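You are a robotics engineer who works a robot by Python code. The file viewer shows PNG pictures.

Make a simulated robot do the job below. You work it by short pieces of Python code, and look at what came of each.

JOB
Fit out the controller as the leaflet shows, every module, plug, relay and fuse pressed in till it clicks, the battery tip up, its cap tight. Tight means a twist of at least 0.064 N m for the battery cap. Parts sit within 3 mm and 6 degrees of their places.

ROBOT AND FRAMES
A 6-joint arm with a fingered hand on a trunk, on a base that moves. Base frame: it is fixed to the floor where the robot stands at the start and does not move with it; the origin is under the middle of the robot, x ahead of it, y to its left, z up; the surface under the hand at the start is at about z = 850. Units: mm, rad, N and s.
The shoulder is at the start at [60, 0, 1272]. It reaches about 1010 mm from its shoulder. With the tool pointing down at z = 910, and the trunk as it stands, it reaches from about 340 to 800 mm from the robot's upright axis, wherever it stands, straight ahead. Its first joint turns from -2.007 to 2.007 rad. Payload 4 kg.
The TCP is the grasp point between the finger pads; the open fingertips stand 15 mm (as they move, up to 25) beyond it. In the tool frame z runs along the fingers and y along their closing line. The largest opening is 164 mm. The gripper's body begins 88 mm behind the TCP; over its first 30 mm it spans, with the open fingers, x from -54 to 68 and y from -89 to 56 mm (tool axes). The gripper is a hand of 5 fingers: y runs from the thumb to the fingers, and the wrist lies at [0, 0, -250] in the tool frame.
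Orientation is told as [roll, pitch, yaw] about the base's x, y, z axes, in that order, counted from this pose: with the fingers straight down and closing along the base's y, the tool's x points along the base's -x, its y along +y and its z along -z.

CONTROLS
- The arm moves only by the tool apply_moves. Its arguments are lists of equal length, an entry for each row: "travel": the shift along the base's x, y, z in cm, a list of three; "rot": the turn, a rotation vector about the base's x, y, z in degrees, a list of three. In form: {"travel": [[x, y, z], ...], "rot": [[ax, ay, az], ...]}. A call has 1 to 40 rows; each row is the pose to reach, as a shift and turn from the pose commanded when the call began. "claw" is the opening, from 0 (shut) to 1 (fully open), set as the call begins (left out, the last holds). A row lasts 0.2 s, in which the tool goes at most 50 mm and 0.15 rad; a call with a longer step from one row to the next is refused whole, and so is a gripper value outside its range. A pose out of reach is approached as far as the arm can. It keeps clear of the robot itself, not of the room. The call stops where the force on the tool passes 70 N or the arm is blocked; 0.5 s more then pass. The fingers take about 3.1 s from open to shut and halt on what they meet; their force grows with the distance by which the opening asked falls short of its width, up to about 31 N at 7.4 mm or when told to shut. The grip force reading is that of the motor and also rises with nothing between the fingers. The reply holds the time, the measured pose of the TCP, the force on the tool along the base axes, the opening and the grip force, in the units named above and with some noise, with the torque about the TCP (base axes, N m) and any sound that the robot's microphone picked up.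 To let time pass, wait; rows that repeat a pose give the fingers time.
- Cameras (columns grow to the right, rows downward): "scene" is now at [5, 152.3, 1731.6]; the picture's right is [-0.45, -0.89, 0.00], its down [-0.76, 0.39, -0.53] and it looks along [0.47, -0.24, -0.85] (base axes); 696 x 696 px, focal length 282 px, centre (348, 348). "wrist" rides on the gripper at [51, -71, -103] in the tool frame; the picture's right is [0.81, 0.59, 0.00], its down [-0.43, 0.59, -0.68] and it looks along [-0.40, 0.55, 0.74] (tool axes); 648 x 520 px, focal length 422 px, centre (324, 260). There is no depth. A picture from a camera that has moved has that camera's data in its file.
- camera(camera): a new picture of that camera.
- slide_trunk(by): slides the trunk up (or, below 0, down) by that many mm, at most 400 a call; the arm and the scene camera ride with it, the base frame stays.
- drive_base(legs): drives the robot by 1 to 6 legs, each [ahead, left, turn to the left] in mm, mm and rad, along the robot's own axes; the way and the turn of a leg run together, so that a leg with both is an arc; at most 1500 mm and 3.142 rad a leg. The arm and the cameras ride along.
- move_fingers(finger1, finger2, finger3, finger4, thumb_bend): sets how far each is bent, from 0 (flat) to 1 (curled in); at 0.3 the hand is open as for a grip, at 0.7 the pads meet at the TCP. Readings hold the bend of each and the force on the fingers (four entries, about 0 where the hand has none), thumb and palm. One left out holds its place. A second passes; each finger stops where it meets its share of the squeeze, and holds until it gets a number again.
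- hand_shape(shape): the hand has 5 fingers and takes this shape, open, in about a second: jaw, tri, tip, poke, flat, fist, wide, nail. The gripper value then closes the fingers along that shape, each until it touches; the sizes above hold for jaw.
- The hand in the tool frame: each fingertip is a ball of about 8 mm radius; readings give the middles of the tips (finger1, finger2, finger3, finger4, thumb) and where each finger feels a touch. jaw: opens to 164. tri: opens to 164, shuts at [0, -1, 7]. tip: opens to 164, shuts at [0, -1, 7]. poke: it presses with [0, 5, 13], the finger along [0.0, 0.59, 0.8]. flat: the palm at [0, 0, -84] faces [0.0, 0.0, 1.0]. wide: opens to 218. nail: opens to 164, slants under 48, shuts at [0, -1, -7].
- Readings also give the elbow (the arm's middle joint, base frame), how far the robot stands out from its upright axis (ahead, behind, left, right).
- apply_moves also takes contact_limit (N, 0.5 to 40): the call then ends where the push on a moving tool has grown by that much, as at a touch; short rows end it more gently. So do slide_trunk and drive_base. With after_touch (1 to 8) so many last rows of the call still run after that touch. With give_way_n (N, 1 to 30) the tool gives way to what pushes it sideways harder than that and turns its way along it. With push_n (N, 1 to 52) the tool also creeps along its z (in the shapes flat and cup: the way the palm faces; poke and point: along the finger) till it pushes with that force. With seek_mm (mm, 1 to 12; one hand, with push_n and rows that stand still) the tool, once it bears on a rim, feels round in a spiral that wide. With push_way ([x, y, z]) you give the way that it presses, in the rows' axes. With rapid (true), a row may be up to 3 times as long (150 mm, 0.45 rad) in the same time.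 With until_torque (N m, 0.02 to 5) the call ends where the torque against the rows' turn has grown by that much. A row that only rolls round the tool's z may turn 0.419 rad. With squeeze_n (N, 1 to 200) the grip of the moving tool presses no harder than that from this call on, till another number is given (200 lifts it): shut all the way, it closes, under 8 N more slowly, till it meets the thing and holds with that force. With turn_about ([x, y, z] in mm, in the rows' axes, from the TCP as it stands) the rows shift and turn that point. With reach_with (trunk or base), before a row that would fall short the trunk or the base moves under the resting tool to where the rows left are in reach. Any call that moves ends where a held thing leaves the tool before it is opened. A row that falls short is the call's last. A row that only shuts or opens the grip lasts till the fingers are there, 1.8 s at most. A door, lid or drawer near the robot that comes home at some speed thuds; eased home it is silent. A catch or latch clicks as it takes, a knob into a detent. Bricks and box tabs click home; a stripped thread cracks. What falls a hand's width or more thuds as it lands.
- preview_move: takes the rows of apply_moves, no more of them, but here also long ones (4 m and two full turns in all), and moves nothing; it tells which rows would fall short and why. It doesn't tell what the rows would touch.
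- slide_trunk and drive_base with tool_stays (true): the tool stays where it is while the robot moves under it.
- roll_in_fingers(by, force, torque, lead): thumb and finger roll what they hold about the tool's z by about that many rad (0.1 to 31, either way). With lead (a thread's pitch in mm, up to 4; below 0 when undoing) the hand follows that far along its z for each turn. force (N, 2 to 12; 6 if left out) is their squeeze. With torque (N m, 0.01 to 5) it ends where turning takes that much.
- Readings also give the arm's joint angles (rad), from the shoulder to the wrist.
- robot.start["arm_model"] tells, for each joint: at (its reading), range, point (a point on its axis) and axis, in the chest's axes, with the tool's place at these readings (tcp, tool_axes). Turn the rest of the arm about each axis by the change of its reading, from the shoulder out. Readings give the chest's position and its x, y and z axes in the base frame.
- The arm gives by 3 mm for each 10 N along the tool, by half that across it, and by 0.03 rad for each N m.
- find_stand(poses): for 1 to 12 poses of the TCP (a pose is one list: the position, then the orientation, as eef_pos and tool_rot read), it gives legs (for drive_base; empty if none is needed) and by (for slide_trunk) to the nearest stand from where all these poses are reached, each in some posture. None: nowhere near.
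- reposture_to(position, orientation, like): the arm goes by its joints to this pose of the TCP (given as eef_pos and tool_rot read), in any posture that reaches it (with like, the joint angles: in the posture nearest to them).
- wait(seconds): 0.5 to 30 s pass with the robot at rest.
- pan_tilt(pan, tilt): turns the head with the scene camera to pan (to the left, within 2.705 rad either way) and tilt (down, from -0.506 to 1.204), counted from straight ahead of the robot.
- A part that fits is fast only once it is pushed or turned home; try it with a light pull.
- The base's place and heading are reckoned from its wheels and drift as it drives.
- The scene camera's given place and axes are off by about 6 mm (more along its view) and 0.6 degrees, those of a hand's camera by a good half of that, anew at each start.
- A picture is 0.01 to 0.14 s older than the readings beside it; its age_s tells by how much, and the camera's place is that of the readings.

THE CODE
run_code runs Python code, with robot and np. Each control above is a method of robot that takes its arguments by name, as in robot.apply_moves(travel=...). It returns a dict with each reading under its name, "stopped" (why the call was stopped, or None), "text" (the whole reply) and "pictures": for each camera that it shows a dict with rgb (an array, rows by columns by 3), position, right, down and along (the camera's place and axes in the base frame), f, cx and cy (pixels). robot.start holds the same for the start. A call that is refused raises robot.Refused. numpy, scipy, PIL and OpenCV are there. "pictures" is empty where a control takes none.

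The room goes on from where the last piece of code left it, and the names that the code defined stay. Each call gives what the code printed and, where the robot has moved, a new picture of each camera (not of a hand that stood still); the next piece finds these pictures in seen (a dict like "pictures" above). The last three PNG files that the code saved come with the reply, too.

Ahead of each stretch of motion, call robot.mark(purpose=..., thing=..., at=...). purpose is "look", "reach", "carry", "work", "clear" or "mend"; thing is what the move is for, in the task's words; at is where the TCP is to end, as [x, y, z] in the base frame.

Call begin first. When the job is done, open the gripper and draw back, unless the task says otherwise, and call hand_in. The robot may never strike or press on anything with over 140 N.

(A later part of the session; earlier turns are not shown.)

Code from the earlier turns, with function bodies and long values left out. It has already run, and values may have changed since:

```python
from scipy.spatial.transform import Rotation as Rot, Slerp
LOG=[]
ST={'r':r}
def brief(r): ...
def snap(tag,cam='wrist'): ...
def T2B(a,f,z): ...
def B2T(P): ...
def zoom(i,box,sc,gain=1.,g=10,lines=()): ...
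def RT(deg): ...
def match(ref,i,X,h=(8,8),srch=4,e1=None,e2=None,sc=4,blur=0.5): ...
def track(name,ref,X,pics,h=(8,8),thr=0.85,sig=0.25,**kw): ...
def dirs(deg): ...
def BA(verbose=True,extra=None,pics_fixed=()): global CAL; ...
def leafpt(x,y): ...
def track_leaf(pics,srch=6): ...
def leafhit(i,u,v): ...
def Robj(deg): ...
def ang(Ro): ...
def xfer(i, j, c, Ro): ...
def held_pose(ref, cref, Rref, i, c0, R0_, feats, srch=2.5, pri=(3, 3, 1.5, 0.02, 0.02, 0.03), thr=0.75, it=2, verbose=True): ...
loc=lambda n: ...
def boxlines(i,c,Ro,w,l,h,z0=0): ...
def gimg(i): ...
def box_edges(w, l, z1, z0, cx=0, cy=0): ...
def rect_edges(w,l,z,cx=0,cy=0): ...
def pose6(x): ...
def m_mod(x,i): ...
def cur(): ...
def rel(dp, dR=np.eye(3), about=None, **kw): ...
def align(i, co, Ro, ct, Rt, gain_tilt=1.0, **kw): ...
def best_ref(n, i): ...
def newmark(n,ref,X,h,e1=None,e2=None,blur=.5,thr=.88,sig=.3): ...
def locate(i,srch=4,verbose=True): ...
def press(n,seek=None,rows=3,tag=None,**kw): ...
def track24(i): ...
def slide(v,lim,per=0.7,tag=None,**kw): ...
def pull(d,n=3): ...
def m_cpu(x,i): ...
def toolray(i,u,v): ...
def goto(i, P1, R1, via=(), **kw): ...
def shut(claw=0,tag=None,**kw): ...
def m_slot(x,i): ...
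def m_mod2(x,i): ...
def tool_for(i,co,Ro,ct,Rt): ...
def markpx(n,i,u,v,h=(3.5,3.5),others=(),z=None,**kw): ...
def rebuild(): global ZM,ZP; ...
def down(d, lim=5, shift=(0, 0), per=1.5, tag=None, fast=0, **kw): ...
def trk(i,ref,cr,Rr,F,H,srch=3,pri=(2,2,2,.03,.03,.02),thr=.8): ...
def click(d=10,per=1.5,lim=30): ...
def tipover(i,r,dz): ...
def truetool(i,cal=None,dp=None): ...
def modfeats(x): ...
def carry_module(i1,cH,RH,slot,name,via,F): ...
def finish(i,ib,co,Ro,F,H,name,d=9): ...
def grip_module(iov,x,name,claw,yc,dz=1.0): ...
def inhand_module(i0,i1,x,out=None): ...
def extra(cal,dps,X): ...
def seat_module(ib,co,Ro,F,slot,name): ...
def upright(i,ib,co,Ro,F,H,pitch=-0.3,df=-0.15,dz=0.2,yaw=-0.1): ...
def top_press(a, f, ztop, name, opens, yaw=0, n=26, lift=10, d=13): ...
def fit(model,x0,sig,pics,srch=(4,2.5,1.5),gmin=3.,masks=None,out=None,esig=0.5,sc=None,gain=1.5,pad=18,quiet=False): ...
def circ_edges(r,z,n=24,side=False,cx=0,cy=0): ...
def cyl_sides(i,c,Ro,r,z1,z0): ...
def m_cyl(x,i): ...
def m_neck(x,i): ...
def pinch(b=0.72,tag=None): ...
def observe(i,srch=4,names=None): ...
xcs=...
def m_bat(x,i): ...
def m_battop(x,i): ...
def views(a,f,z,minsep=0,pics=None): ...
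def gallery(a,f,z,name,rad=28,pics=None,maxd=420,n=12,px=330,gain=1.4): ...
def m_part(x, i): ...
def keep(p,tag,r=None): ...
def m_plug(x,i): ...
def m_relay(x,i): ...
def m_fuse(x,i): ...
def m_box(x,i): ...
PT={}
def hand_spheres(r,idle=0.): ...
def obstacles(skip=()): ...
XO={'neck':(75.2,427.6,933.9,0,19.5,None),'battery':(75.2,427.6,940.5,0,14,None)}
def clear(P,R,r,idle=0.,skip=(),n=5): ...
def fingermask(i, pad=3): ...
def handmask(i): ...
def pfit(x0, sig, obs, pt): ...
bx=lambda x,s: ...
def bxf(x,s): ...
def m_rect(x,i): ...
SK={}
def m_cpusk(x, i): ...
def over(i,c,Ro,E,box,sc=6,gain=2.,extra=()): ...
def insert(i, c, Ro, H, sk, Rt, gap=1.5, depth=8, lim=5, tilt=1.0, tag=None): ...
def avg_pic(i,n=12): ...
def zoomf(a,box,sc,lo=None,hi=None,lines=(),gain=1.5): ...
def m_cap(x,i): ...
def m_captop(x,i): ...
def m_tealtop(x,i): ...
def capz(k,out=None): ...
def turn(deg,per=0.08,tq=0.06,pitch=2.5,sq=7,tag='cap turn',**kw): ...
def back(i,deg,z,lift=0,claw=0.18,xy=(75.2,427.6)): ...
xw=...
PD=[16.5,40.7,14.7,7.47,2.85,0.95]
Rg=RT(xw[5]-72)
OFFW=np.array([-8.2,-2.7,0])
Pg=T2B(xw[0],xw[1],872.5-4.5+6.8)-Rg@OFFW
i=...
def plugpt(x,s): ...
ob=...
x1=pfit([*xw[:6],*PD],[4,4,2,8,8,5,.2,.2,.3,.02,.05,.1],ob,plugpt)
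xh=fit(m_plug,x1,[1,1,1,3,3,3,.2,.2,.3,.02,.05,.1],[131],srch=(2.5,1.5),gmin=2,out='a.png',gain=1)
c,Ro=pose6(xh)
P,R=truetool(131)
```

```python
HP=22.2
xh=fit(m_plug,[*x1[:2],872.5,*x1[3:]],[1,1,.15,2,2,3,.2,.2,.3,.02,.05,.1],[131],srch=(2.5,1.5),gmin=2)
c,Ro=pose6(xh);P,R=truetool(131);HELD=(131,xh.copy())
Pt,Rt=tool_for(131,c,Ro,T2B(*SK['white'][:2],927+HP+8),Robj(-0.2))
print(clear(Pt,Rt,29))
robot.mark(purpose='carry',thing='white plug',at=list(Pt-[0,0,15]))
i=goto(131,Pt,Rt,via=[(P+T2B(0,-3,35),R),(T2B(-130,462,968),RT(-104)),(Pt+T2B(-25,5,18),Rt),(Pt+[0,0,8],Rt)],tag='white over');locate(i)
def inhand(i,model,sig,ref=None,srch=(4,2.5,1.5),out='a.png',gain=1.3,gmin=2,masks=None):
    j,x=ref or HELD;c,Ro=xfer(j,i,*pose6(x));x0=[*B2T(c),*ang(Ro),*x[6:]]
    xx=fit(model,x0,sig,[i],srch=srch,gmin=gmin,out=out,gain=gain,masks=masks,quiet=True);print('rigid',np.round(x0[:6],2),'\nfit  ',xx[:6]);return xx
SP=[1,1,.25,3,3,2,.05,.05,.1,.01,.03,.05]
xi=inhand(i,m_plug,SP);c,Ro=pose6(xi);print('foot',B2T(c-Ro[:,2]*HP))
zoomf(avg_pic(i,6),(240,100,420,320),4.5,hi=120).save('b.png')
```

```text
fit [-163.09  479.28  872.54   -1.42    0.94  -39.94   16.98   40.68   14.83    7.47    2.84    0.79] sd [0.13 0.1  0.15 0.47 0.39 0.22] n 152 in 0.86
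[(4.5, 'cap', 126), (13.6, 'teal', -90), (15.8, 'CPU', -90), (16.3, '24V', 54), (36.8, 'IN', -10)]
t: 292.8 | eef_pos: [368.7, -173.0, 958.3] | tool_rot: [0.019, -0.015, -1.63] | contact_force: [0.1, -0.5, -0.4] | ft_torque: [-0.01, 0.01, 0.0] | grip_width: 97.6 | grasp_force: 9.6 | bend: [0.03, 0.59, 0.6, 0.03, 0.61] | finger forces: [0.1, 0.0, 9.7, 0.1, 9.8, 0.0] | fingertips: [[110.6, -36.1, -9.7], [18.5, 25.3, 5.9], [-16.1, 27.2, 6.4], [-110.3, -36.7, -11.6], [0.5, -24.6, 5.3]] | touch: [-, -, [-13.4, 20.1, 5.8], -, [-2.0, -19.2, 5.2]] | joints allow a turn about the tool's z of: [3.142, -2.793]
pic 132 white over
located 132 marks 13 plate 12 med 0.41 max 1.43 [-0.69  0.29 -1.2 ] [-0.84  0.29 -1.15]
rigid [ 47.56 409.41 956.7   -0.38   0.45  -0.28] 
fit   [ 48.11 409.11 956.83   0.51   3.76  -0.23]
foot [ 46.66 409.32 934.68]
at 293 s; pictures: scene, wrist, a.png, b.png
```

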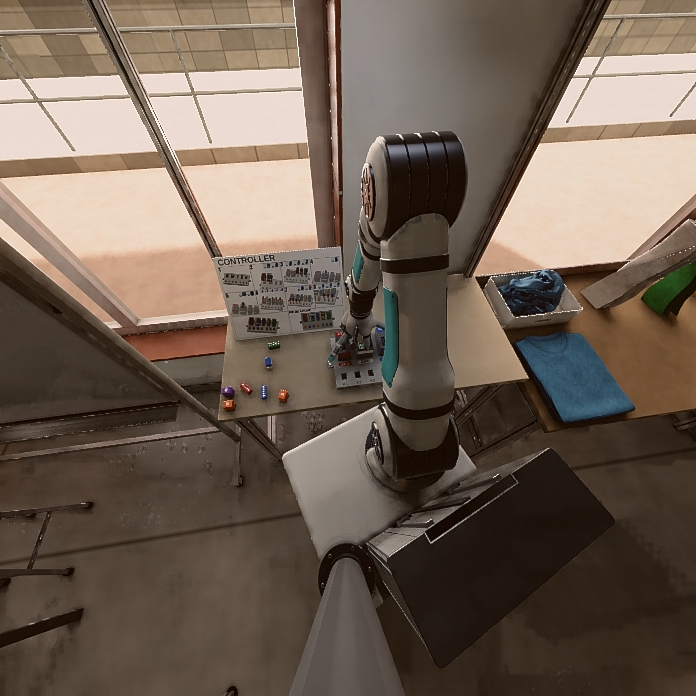

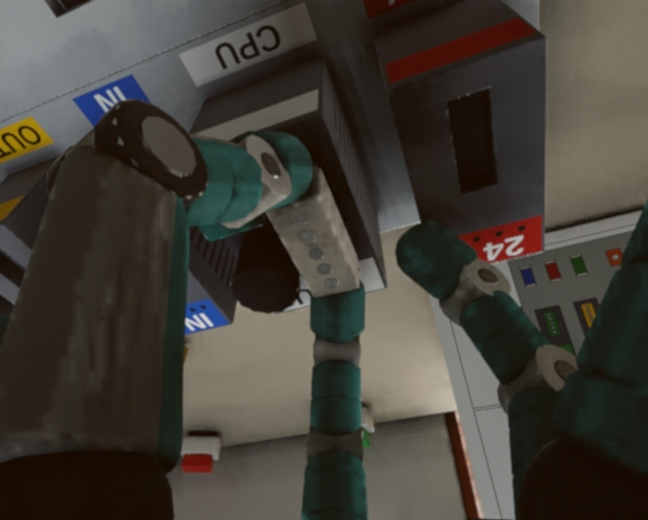

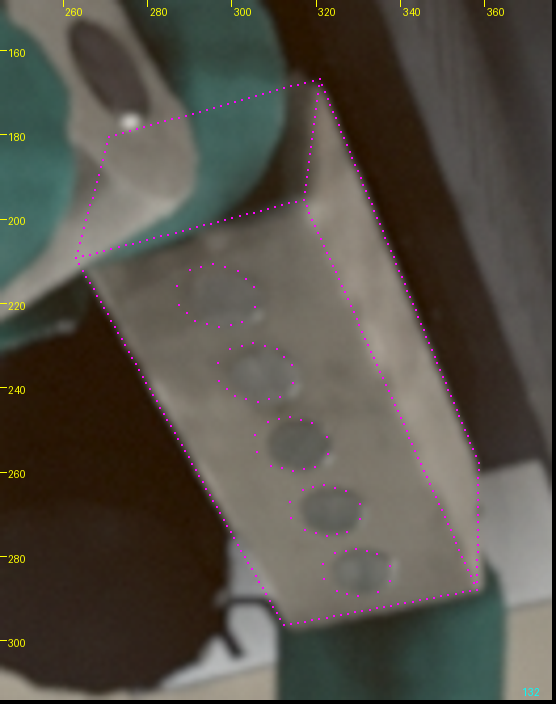

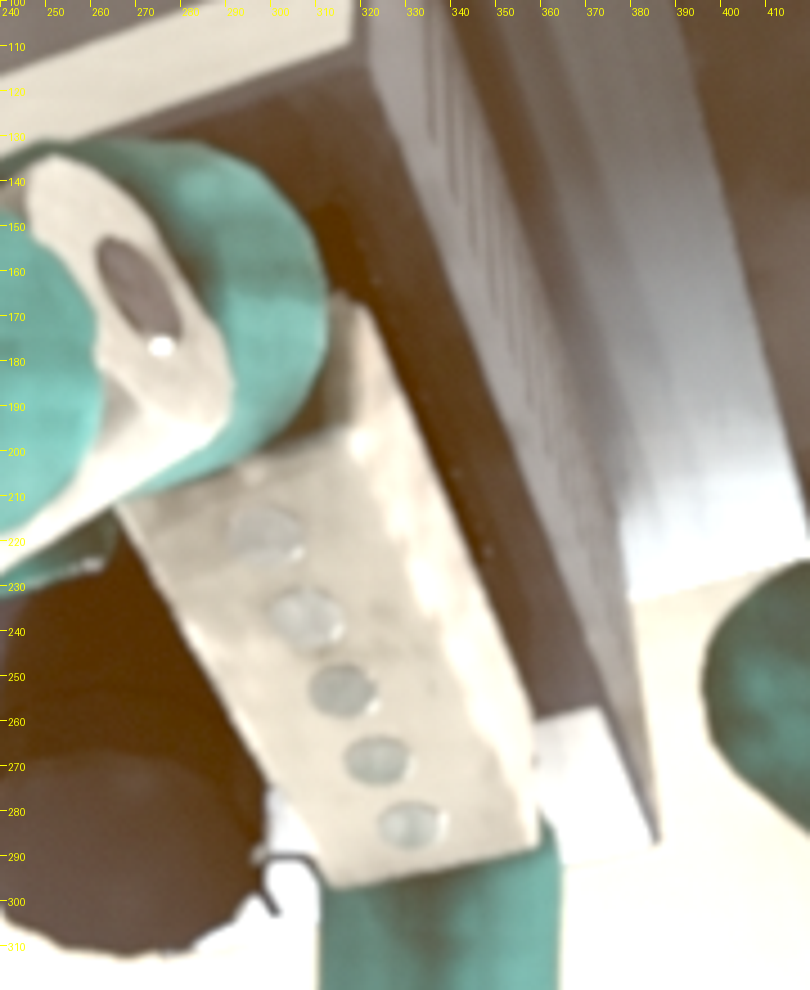

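```python
def sockshift(i,names,out=None,masks=None,extra=None):
    # shift of the mapped sockets as this picture sees them
    def m(x,k):
        c,Ro=pose6([x[0],x[1],x[2],0,0,0]);E=[]
        for n in names:
            s=SK[n];W,L=(s[7],s[6]) if abs(s[5])>45 else (s[6],s[7]);E+=rect_edges(W,L,s[2],s[0],s[1])
        return c,Ro,E+(extra or [])
    x=fit(m,[0,0,0,0,0,0],[1,1,.15,.01,.01,.01],[i],srch=(3,1.5),gmin=2,out=out,gain=2.2,masks=masks,quiet=True);print('socket shift',x[:3]);return x[:3]
d=sockshift(132,['red'],out='a.png')
print(xcs)
x_=xi.copy();x_[:6]=[47.75,409.35,956.75,-0.1,1.3,-0.25];c,Ro=pose6(x_);print(B2T(c-Ro[:,2]*HP));HELD=(132,x_)
sk=SK['white'][:3]+d*[.5,.5,0]
robot.mark(purpose='work',thing='white plug',at=list(truetool(132)[0]-[0,0,15]))
i=insert(132,c,Ro,HP,sk,Robj(-0.2),gap=1.5,depth=10.5,lim=9,tag='white in')
xi=inhand(i,m_plug,SP,out='b.png');c,Ro=pose6(xi);print('foot',B2T(c-Ro[:,2]*HP))
```

```text
socket shift [-0.29 -0.13  0.02]
[ 62.93 422.86 926.49   0.63  -0.12   0.04  55.14  87.16  55.35  11.64 -27.59  18.34  10.47 -15.95 -15.51  12.21  36.05]
[ 47.25 409.31 934.56]
shift [-0.83 -1.66 -6.36] rot [ 0.09 -1.3   0.05]
t: 295.0 | eef_pos: [366.3, -170.1, 947.7] | tool_rot: [0.016, -0.044, -1.632] | contact_force: [-0.5, -1.0, 3.3] | ft_torque: [-0.06, -0.02, -0.02] | grip_width: 97.6 | grasp_force: 10.8 | bend: [0.03, 0.59, 0.59, 0.03, 0.61] | finger forces: [0.0, 0.1, 10.3, 0.0, 10.4, 0.1] | fingertips: [[110.6, -36.1, -9.7], [18.5, 25.3, 5.9], [-16.0, 26.8, 6.3], [-110.3, -36.7, -11.6], [0.2, -23.7, 5.6]] | touch: [-, -, [-13.6, 21.0, 6.1], -, [-1.5, -18.6, 5.5]] | joints allow a turn about the tool's z of: [3.142, -2.793] | stopped in row 9: the force on the tool changed by as much as was asked; the commanded pose now lies on the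 row's line, as far along as the tool got
pic 133 white in
located 133 marks 16 plate 15 med 0.73 max 6.29 [-0.81 -0.36  1.46] [-0.27  0.29 -0.44]
foot if rigid [ 45.99 406.43 925.06] depth 1.8
rigid [ 45.86 406.35 947.26   0.2   -0.32  -0.3 ] 
fit   [ 46.51 407.66 947.62   0.36   2.18  -0.98]
foot [ 45.67 407.81 925.44]
at 295 s; pictures: scene, wrist, a.png, b.png
```

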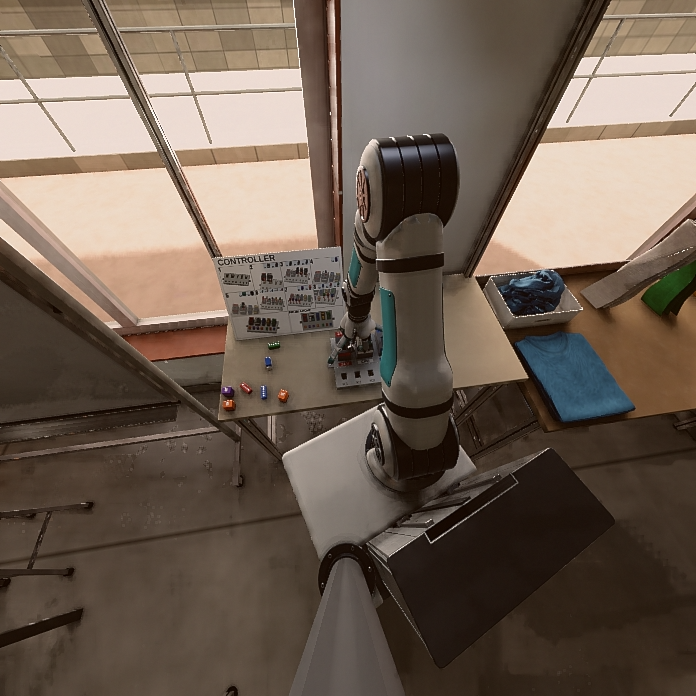

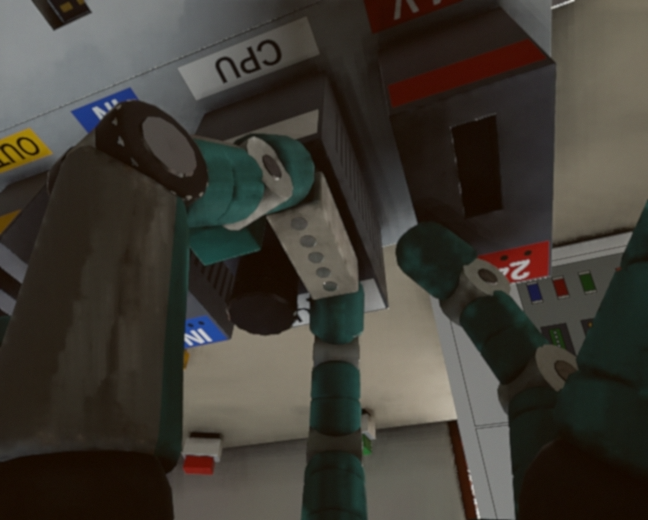

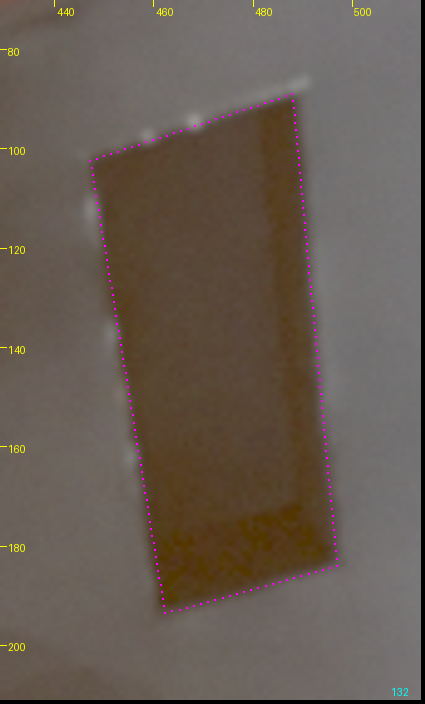

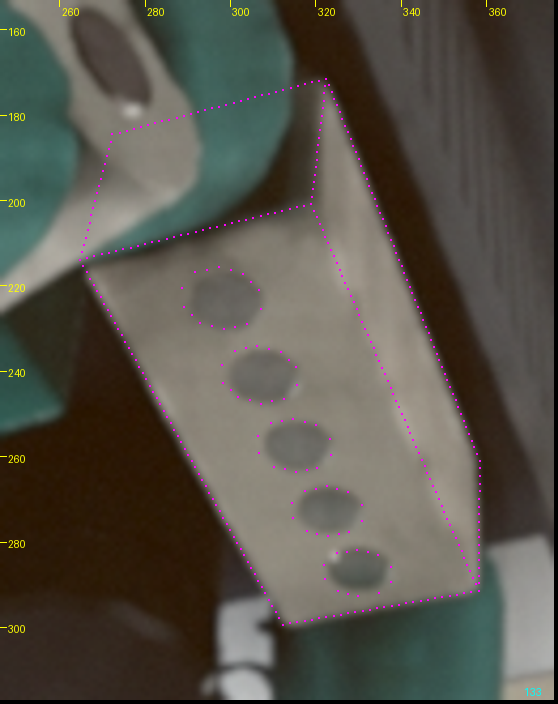

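```python
d=sockshift(133,['red'])
i=down(9,lim=12,shift=(0.9,0.9),per=1.0,tag='white in2');locate(i)
xi=inhand(i,m_plug,[1,1,.6,3,3,2,.05,.05,.1,.01,.03,.05],out='b.png');c,Ro=pose6(xi);print('foot',B2T(c-Ro[:,2]*HP))
```

```text
socket shift [-0.3  -0.29 -0.  ]
t: 297.1 | eef_pos: [367.5, -172.4, 941.0] | tool_rot: [0.017, -0.043, -1.629] | contact_force: [-0.5, 0.2, 8.8] | ft_torque: [-0.07, -0.01, -0.04] | grip_width: 97.6 | grasp_force: 12.8 | bend: [0.03, 0.59, 0.59, 0.03, 0.61] | finger forces: [0.1, 0.8, 11.7, 0.0, 12.3, 0.0] | fingertips: [[110.6, -36.1, -9.7], [18.5, 25.3, 5.9], [-16.1, 26.7, 6.1], [-110.3, -36.7, -11.6], [-0.1, -23.1, 3.9]] | touch: [-, [22.3, 23.1, 14.4], [-13.9, 22.0, 6.1], -, [-1.7, -17.7, 5.5]] | joints allow a turn about the tool's z of: [3.142, -2.793]
pic 134 white in2
located 134 marks 13 plate 13 med 0.56 max 1.64 [ 0.24 -0.51  0.3 ] [-0.95 -0.7   1.01]
rigid [ 47.65 407.5  940.88   0.39  -0.3   -0.26] 
fit   [ 48.05 407.05 941.96  -1.34   3.01  -0.75]
foot [ 46.87 406.55 919.79]
at 297 s; pictures: scene, wrist, b.png
```

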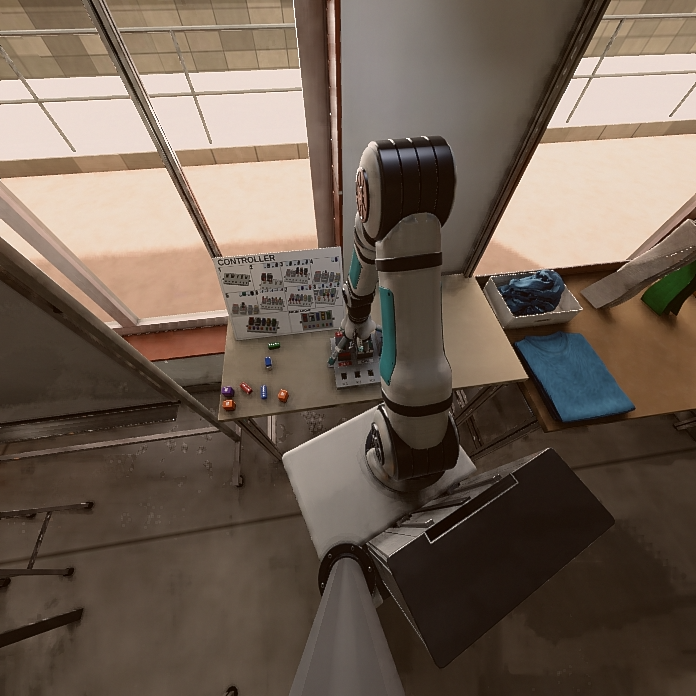

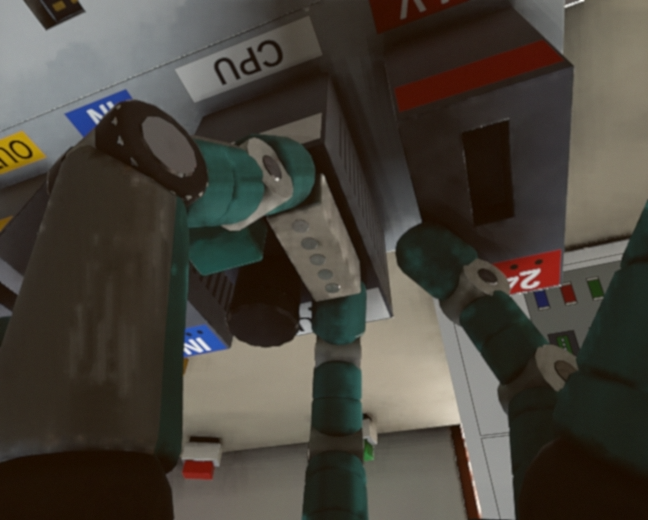

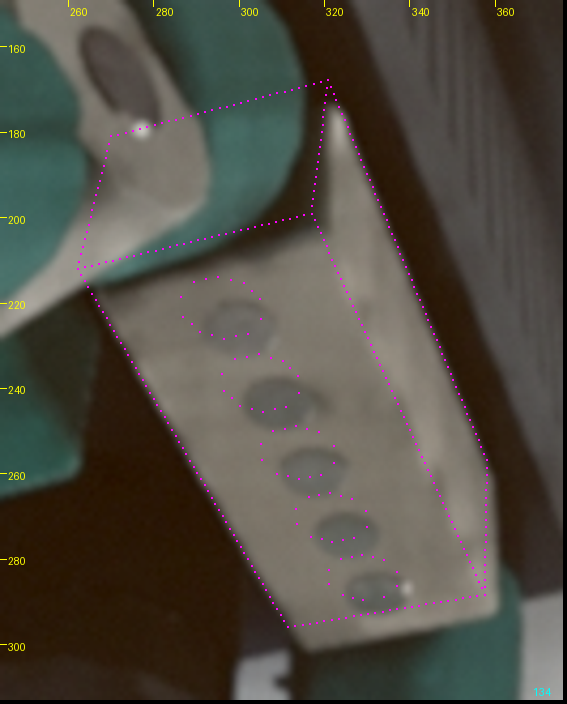

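```python
HELD=(134,xi)
r=click(d=5,per=1.0,lim=12)
i=snap('white click');locate(i);print(B2T(truetool(i)[0]))
zoom(i,(240,130,420,320),5,gain=1.5).save('b.png')
```

```text
t: 298.9 | eef_pos: [367.2, -171.7, 941.6] | tool_rot: [0.027, -0.047, -1.634] | contact_force: [-2.7, -1.1, 5.3] | ft_torque: [0.04, -0.03, -0.05] | grip_width: 97.7 | grasp_force: 10.0 | bend: [0.03, 0.58, 0.58, 0.03, 0.61] | finger forces: [0.1, 2.4, 7.9, 0.0, 9.4, 0.1] | fingertips: [[110.6, -36.1, -9.7], [18.5, 26.6, 5.1], [-15.3, 28.6, 6.7], [-110.3, -36.7, -11.6], [-0.1, -23.1, 3.9]] | touch: [-, [22.1, 23.8, 13.7], [-14.4, 23.2, 8.1], -, [-0.3, -16.8, 5.1]] | joints allow a turn about the tool's z of: [3.142, -2.793] | heard: snap | stopped in row 5: the force on the tool changed by as much as was asked; the commanded pose now lies on the row's line, as far along as the tool got
pic 135 white click
located 135 marks 14 plate 14 med 0.69 max 1.58 [-0.89 -0.07 -0.11] [1.35 0.19 0.83]
[ 40.78 403.1  942.22]
at 299 s; pictures: scene, wrist, b.png
```

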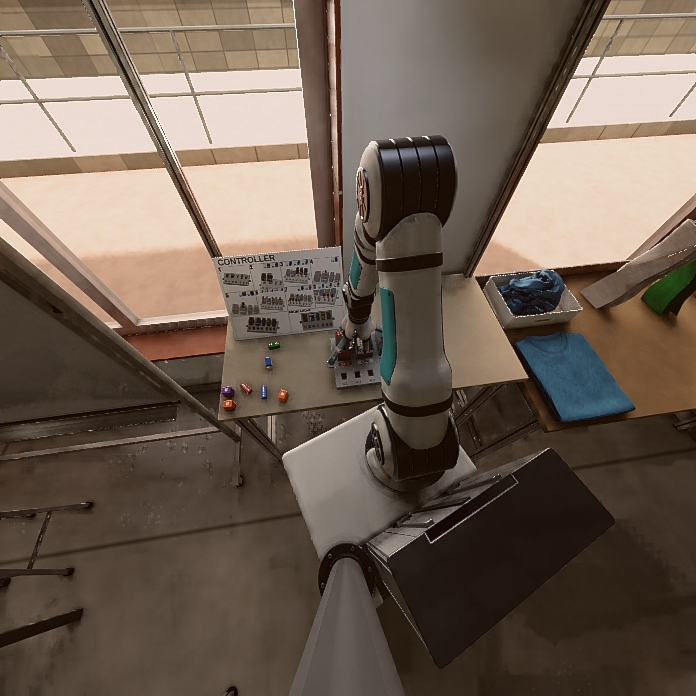

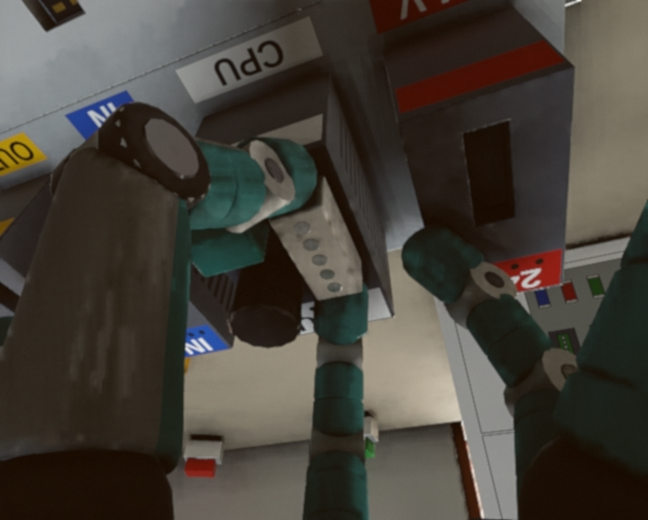

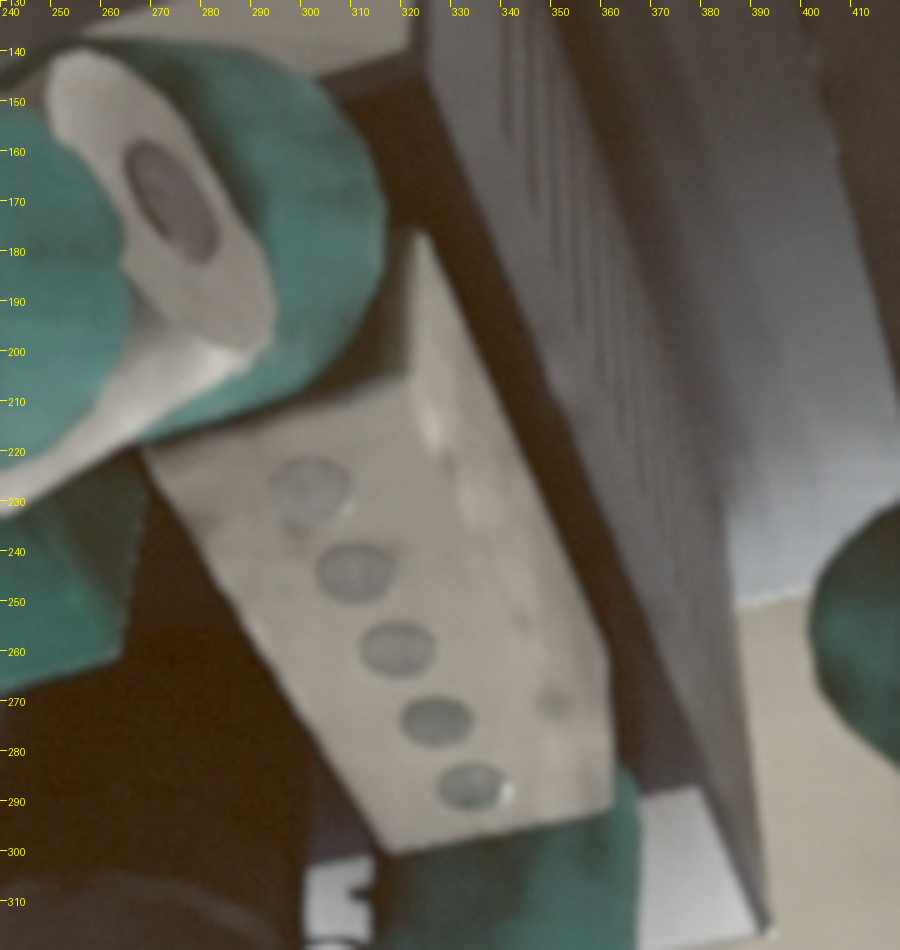

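```python
r=pull(4.0)
if r['mean force'][2]<-1.5:
    robot.mark(purpose='clear',thing='white plug',at=list(truetool(135)[0]+[0,0,40]))
    i=shut(0.33,tag='white released');locate(i)
    xs_=fit(m_plug,[47.1,407.8,942,0,0,-.2,*PD],[.3,.3,1,1,1,1,.05,.05,.1,.01,.03,.05],[i],srch=(4,2.5,1.5),gmin=2,out='a.png',gain=1.3)
x=PT['red plug']
for k in (0,180):
    Rg=RT(x[5]-k);Pg=T2B(x[0],x[1],872.5-4.3+6.8)+Rg[:,1]*0.9;print(k,clear(Pg,Rg,21.5,skip=('white plug',)),clear(Pg,Rg,15,.3,skip=('red plug',),n=3))
```

```text
t: 300.0 | eef_pos: [367.1, -170.9, 943.1] | tool_rot: [0.017, -0.044, -1.635] | contact_force: [-2.0, -1.8, -1.9] | mean force: [-2.25, -1.18, -2.37] | ft_torque: [0.02, -0.02, -0.04] | grip_width: 97.7 | grasp_force: 6.4 | bend: [0.03, 0.56, 0.58, 0.03, 0.61] | finger forces: [0.1, 0.1, 5.7, 0.0, 7.2, 0.1] | fingertips: [[110.6, -36.1, -9.7], [23.1, 28.8, 6.0], [-16.0, 28.3, 7.4], [-110.3, -36.7, -11.6], [-0.1, -23.1, 3.9]] | touch: [-, -, [-14.2, 22.6, 7.5], -, [-1.2, -17.0, 5.3]] | joints allow a turn about the tool's z of: [3.142, -2.793]
t: 301.5 | eef_pos: [366.9, -171.1, 944.2] | tool_rot: [0.015, -0.045, -1.633] | contact_force: [0.9, 0.0, 0.4] | mean force: [-0.54, -0.23, -0.9] | ft_torque: [0.01, 0.01, -0.01] | grip_width: 56.8 | grasp_force: 0.1 | bend: [0.0, 0.56, 0.57, 0.0, 0.57] | finger forces: [0.0, 0.1, 0.0, 0.0, 0.0, 0.0] | fingertips: [[112.6, -36.3, -10.7], [22.3, 29.9, 5.6], [-19.8, 29.2, 7.1], [-112.1, -36.9, -11.5], [0.2, -34.2, 6.0]] | joints allow a turn about the tool's z of: [3.142, -2.793]
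pic 136 white released
located 136 marks 10 plate 9 med 0.78 max 3.87 [0.51 0.24 0.58] [ 0.36 -1.03 -0.3 ]
fit [ 46.67 407.99 943.72  -1.67   0.84  -0.33  16.57  40.68  14.68   7.47   2.84   0.93] sd [0.1  0.18 0.24 0.25 0.34 0.16] n 195 in 0.91
0 [(-7.4, 'purple1', 126), (-2.6, 'orange3', 190), (2.1, 'red plug', 126), (9.1, 'table', 54), (16.7, 'orange1', 54)] [(-3.8, 'purple1', 126), (4.6, 'orange3', 190), (9.1, 'table', 54)]
180 [(2.1, 'red plug', 126), (5.3, 'purple1', -90), (7.2, 'orange1', -90), (9.1, 'table', 54), (9.6, 'blue plug', 126)] [(7.8, 'purple1', -90), (9.1, 'table', 54), (11.9, 'orange1', -90)]
at 302 s; pictures: scene, wrist, a.png
```

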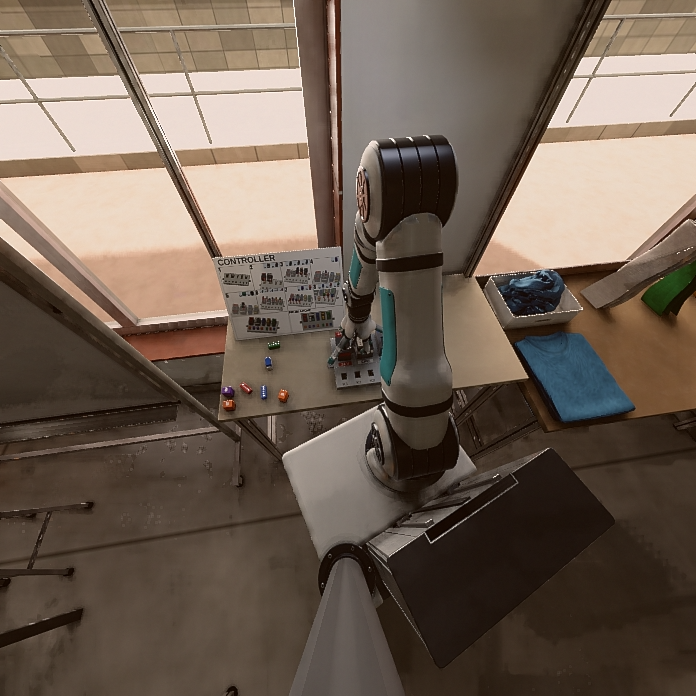

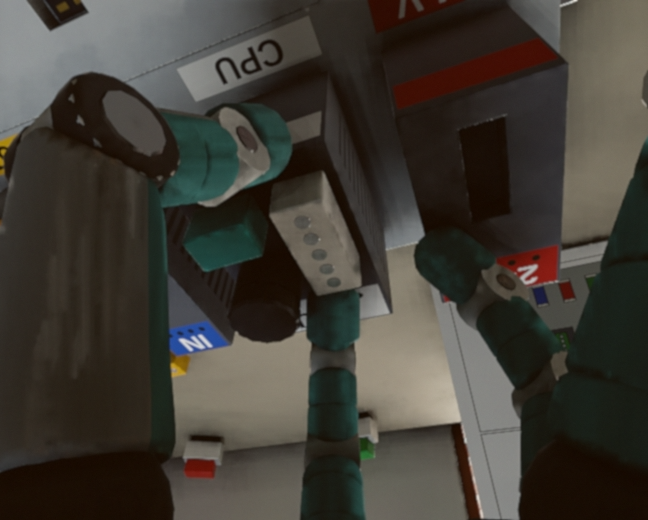

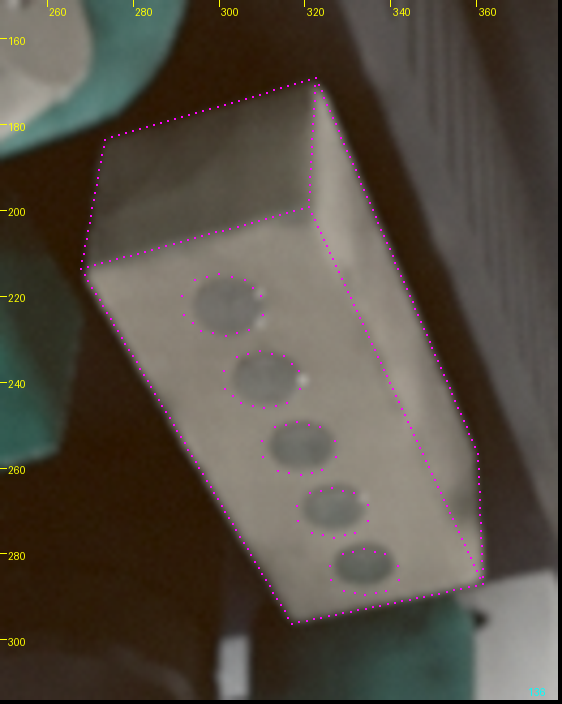

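```python
PT.pop('white plug');XO['white']=(47.1,407.8,943,0,16.5,40.7)
CUR={}
def approach(i,name,model,k,below,ropen,via,sig,up=22,srch=(7,4,2.5,1.5),gain=1.3,lean=None,dx=0):
    x=PT[name];Rg=RT(x[5]-k);Pg=T2B(x[0],x[1],x[2]-below+6.8)+Rg[:,1]*0.06*x[6]+Rg[:,0]*dx
    print('clear',clear(Pg,Rg,ropen));robot.mark(purpose='reach',thing=name,at=list(Pg))
    j=goto(i,Pg+[0,0,up],Rg,via=list(via)+[(Pg+[0,0,up+35],Rg)],tag='over '+name,claw=2*(ropen-8)/164);locate(j)
    xx=fit(model,x,sig,[j],srch=srch,gmin=2,out='a.png',gain=gain,quiet=True);print(x[:6],'\n',xx[:6],xx[6:])
    CUR.update(name=name,model=model,k=k,below=below,x=xx,i=j,ropen=ropen,dx=dx);return j
PT['red plug']=np.array([*PT['red plug'][:2],872.5,0,0,PT['red plug'][5],*PD]);SPT=[2,2,.2,.01,.01,3,.1,.1,.2,.02,.05,.1]
P,R=truetool(136)
i=approach(136,'red plug',m_plug,180,4.2,21.8,[(P+[0,0,25],R),(T2B(0,398,978),RT(-82)),(T2B(-290,338,965),RT(-130))],SPT)
```

```text
clear [(1.9, 'red plug', 54), (5.3, 'purple1', -90), (7.1, 'orange1', -90), (9.2, 'table', 54), (9.5, 'blue plug', 126)]
t: 304.6 | eef_pos: [422.4, 221.6, 896.8] | tool_rot: [0.004, -0.005, -2.712] | contact_force: [0.0, 0.3, -0.1] | ft_torque: [0.01, -0.03, -0.04] | grip_width: 28.9 | grasp_force: 0.0 | bend: [0.0, 0.63, 0.64, 0.0, 0.63] | finger forces: [0.1, 0.0, 0.1, 0.1, 0.0, 0.1] | fingertips: [[111.0, -35.6, -9.3], [12.8, 17.4, 6.2], [-11.5, 18.2, 5.6], [-111.5, -36.0, -8.8], [0.5, -21.1, 5.6]] | joints allow a turn about the tool's z of: [1.222, -4.712]
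pic 137 over red plug
located 137 no marks
[-348.77  324.85  872.5     0.      0.     43.51] 
 [-350.14  324.87  872.47    0.      0.     42.65] [16.33 40.78 14.68  7.46  2.85  1.03]
at 305 s; pictures: scene, wrist, a.png
```

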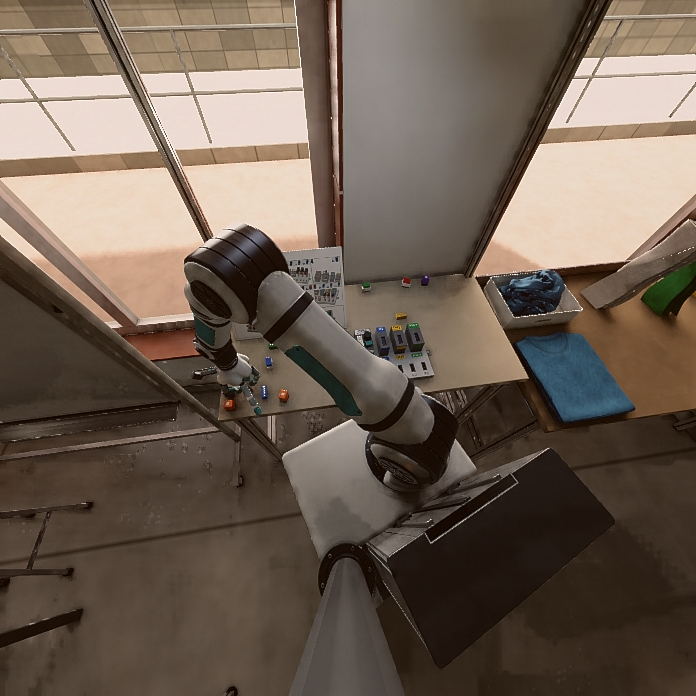

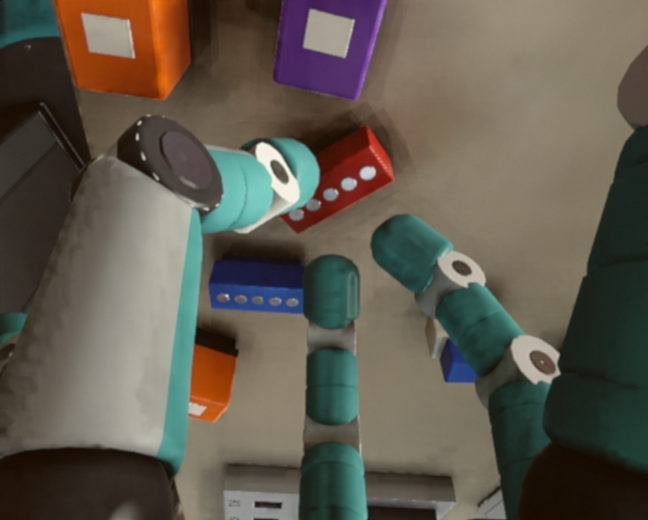

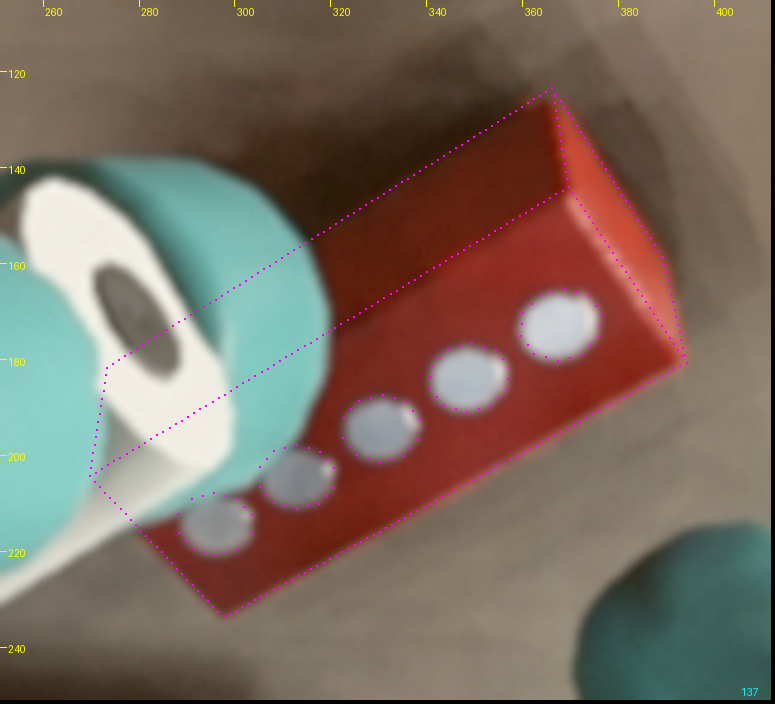

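```python
def halted(): return bool(ST['r']['stopped']) or 'stopped in row' in ST['r']['text']
def grab(sig,sq=18,park=False,gain=1.3,srch=(7,4,2.5,1.5)):
    global HELD
    x=CUR['x'];Rg=CUR.get('Rg') if CUR.get('Rg') is not None else RT(x[5]-CUR['k'])
    Pg=T2B(x[0],x[1],x[2]-CUR['below'])-Rg[:,2]*6.8+Rg[:,1]*0.06*x[6]+Rg[:,0]*CUR['dx']
    i=goto(CUR['i'],Pg,Rg,tag=CUR['name']+' down',step=5,contact_limit=3,quiet=True)
    if halted(): brief(ST['r']);return None
    locate(i,verbose=False)
    x0=fit(CUR['model'],x,[2,2,.05,.01,.01,2]+[.01]*(len(x)-6),[i],srch=srch,gmin=2,quiet=True)
    shut(0,squeeze_n=sq)
    if park: r=robot.move_fingers(finger1=0,finger4=0);ST['r']=r
    j=snap(CUR['name']+' held');LOG[j]['dp']=LOG[i]['dp']
    xx=fit(CUR['model'],x0,sig,[j],srch=srch,gmin=2,out='a.png',gain=gain,quiet=True);c,Ro=pose6(xx);P,R=truetool(j)
    print('stood',x0[:6],'\nheld ',xx[:6],'in tool',(c-P)@R);HELD=(j,xx);return j
def carry(sk,H,yaw,via,sig,gap=5,gain=1.3,lift=35,r=15,level=0.6):
    global HELD
    j,x=HELD;c,Ro=pose6([*x[:3],x[3]*level,x[4]*level,x[5]]);P,R=truetool(j)
    Pt,Rt=tool_for(j,c,Ro,T2B(sk[0],sk[1],sk[2]+H+gap),Robj(yaw))
    print('clear seated',clear(Pt-[0,0,gap+7.5],Rt,r,1,skip=(CUR['name'],),n=4));robot.mark(purpose='carry',thing=CUR['name'],at=list(Pt-[0,0,gap+7.5]))
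    i=goto(j,Pt,Rt,via=[(P+[0,0,lift],R)]+list(via)+[(Pt+[0,0,22],Rt)],tag=CUR['name']+' over');locate(i)
    xx=inhand(i,CUR['model'],sig,out='b.png',gain=gain,srch=(5,3,1.5));HELD=(i,xx);c,Ro=pose6(xx);print('foot',B2T(c-Ro[:,2]*H),'socket',sk[:3]);return i
i=grab(SP)
if i: i=carry(SK['red'],HP,-0.2,[(T2B(-310,335,950),RT(-142)),(T2B(-70,400,978),RT(-176))],SP)
```

```text
pic 138 red plug down
t: 307.3 | eef_pos: [423.6, 224.1, 875.2] | tool_rot: [0.001, 0.0, -2.737] | contact_force: [-1.0, 0.1, 0.1] | mean force: [0.04, 0.02, 0.16] | ft_torque: [0.0, -0.01, 0.0] | grip_width: 17.1 | grasp_force: 17.7 | bend: [0.09, 0.67, 0.67, 0.07, 0.65] | finger forces: [0.0, 5.7, 5.1, 0.0, 10.7, 0.0] | fingertips: [[107.7, -36.0, -6.9], [7.7, 12.3, 5.5], [-10.1, 12.8, 6.0], [-109.1, -35.2, -7.6], [0.4, -15.9, 6.5]] | touch: [-, [7.8, 7.4, 6.0], [-8.5, 6.8, 5.6], -, [-0.1, -9.6, 5.5]] | joints allow a turn about the tool's z of: [1.222, -4.712]
pic 139 red plug held
stood [-349.3   326.31  872.49    0.      0.     43.04] 
held  [-349.57  324.7   872.6     2.29   -1.59   44.68] in tool [-2.08 -1.16  3.43]
clear seated [(2.1, '24V', 54), (14.1, 'white', 54), (21.1, 'CPU', 54), (32.6, 'cap', 54)]
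t: 310.1 | eef_pos: [387.7, -129.1, 956.8] | tool_rot: [-0.016, -0.024, 2.765] | contact_force: [0.6, 0.0, 0.2] | ft_torque: [0.0, 0.0, -0.01] | grip_width: 17.1 | grasp_force: 17.7 | bend: [0.27, 0.68, 0.68, 0.21, 0.66] | finger forces: [0.0, 11.1, 8.4, 0.0, 19.5, 0.0] | fingertips: [[89.2, -28.4, 5.6], [7.8, 10.6, 6.1], [-7.5, 10.2, 5.0], [-94.2, -31.4, 4.4], [0.4, -15.9, 6.5]] | touch: [-, [7.7, 5.6, 6.0], [-8.0, 5.6, 4.5], -, [0.2, -10.2, 6.4]] | joints allow a turn about the tool's z of: [1.222, -4.712]
pic 140 red plug over
located 140 marks 8 plate 8 med 0.37 max 1.11 [-0.44 -0.48  0.07] [-2.32 -2.05 -2.16]
rigid [ -8.21 407.68 953.56   0.86  -0.64  -0.11] 
fit   [ -9.2  408.12 954.14  -1.55   0.2   -1.45]
foot [ -9.29 407.52 931.94] socket [ -8.86 408.   927.  ]
at 310 s; pictures: scene, wrist, a.png, b.png
```

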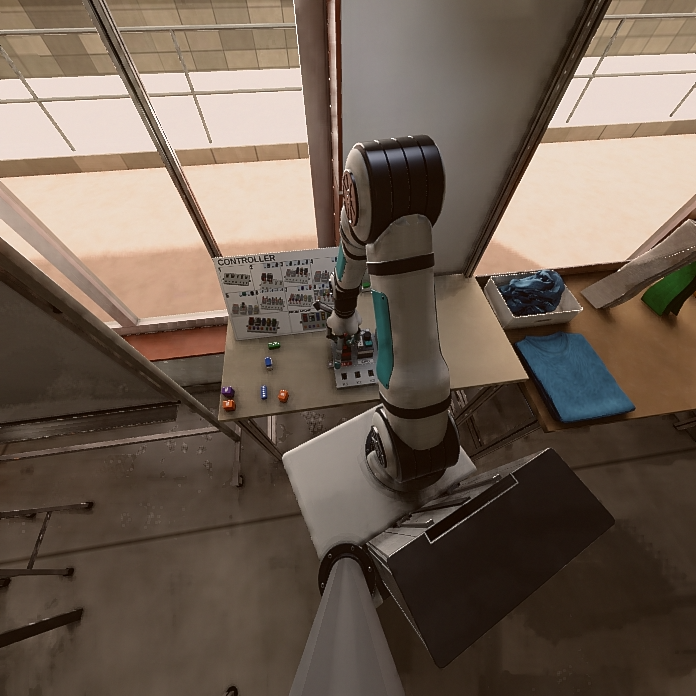

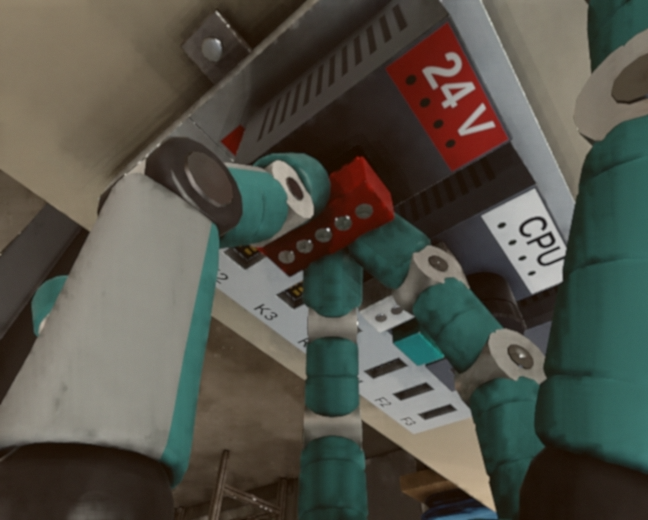

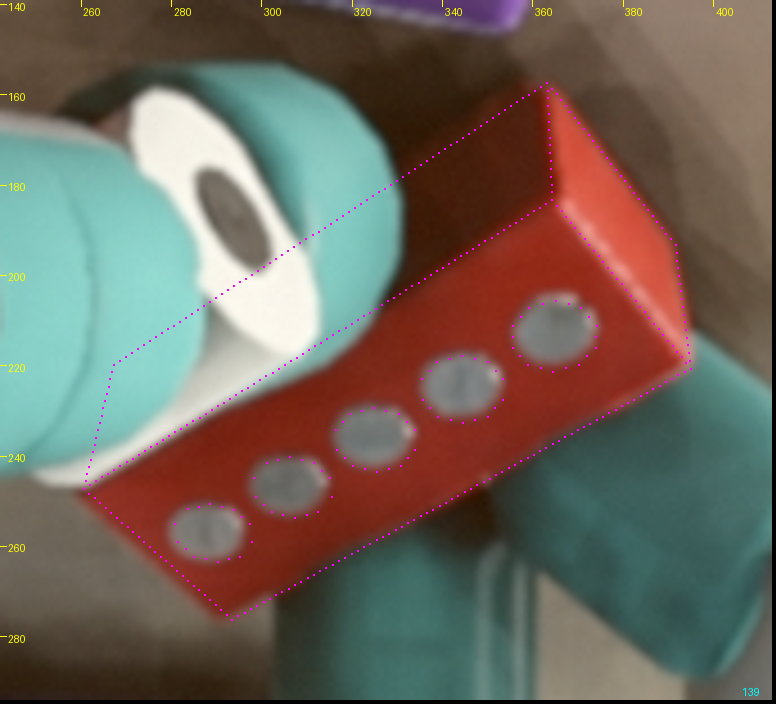

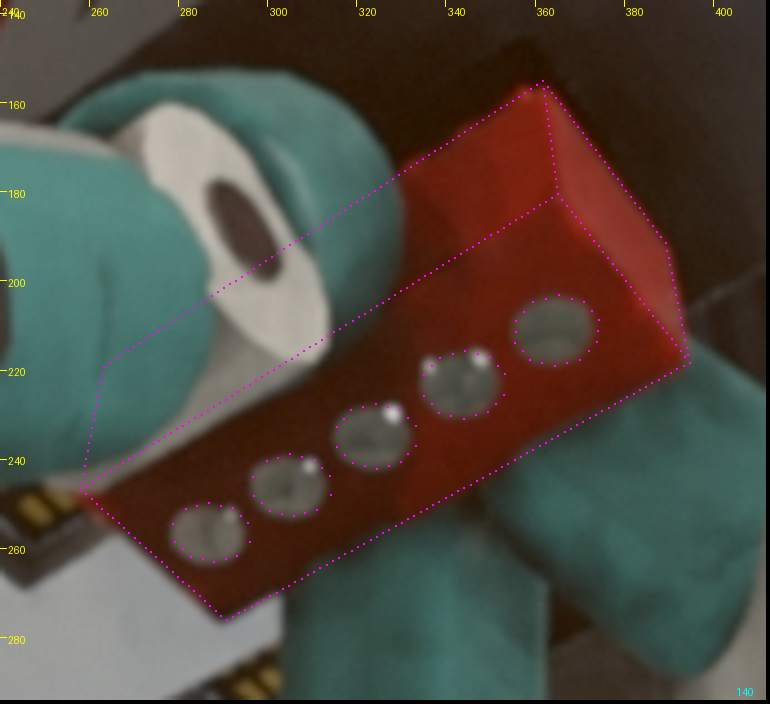

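```python
SP=[1.5,1.5,.3,.8,.8,1.5,.05,.05,.1,.01,.03,.05]
x0=np.array([-349.3,325.6,872.5,0,0,43.4,16.3,40.7,14.7,7.47,2.85,1.0])
xi=inhand(140,m_plug,SP,ref=(139,x0),out='a.png',srch=(5,3,1.5,1.5));HELD=(140,xi);c,Ro=pose6(xi);print('foot',B2T(c-Ro[:,2]*HP))
def modtop(a,w): return rect_edges(w,87.2,927.0,a,422.8)
d=sockshift(140,['red'],masks={140:[(240,150,400,280)]},extra=modtop(-8.8,44.7),out='b.png')
```

```text
rigid [ -7.39 408.12 953.44  -1.45   0.91  -1.42] 
fit   [ -8.73 408.11 953.63  -1.32   0.7   -1.08]
foot [ -9.01 407.6  931.43]
socket shift [-0.75 -0.24 -0.03]
at 310 s; pictures: a.png, b.png
```

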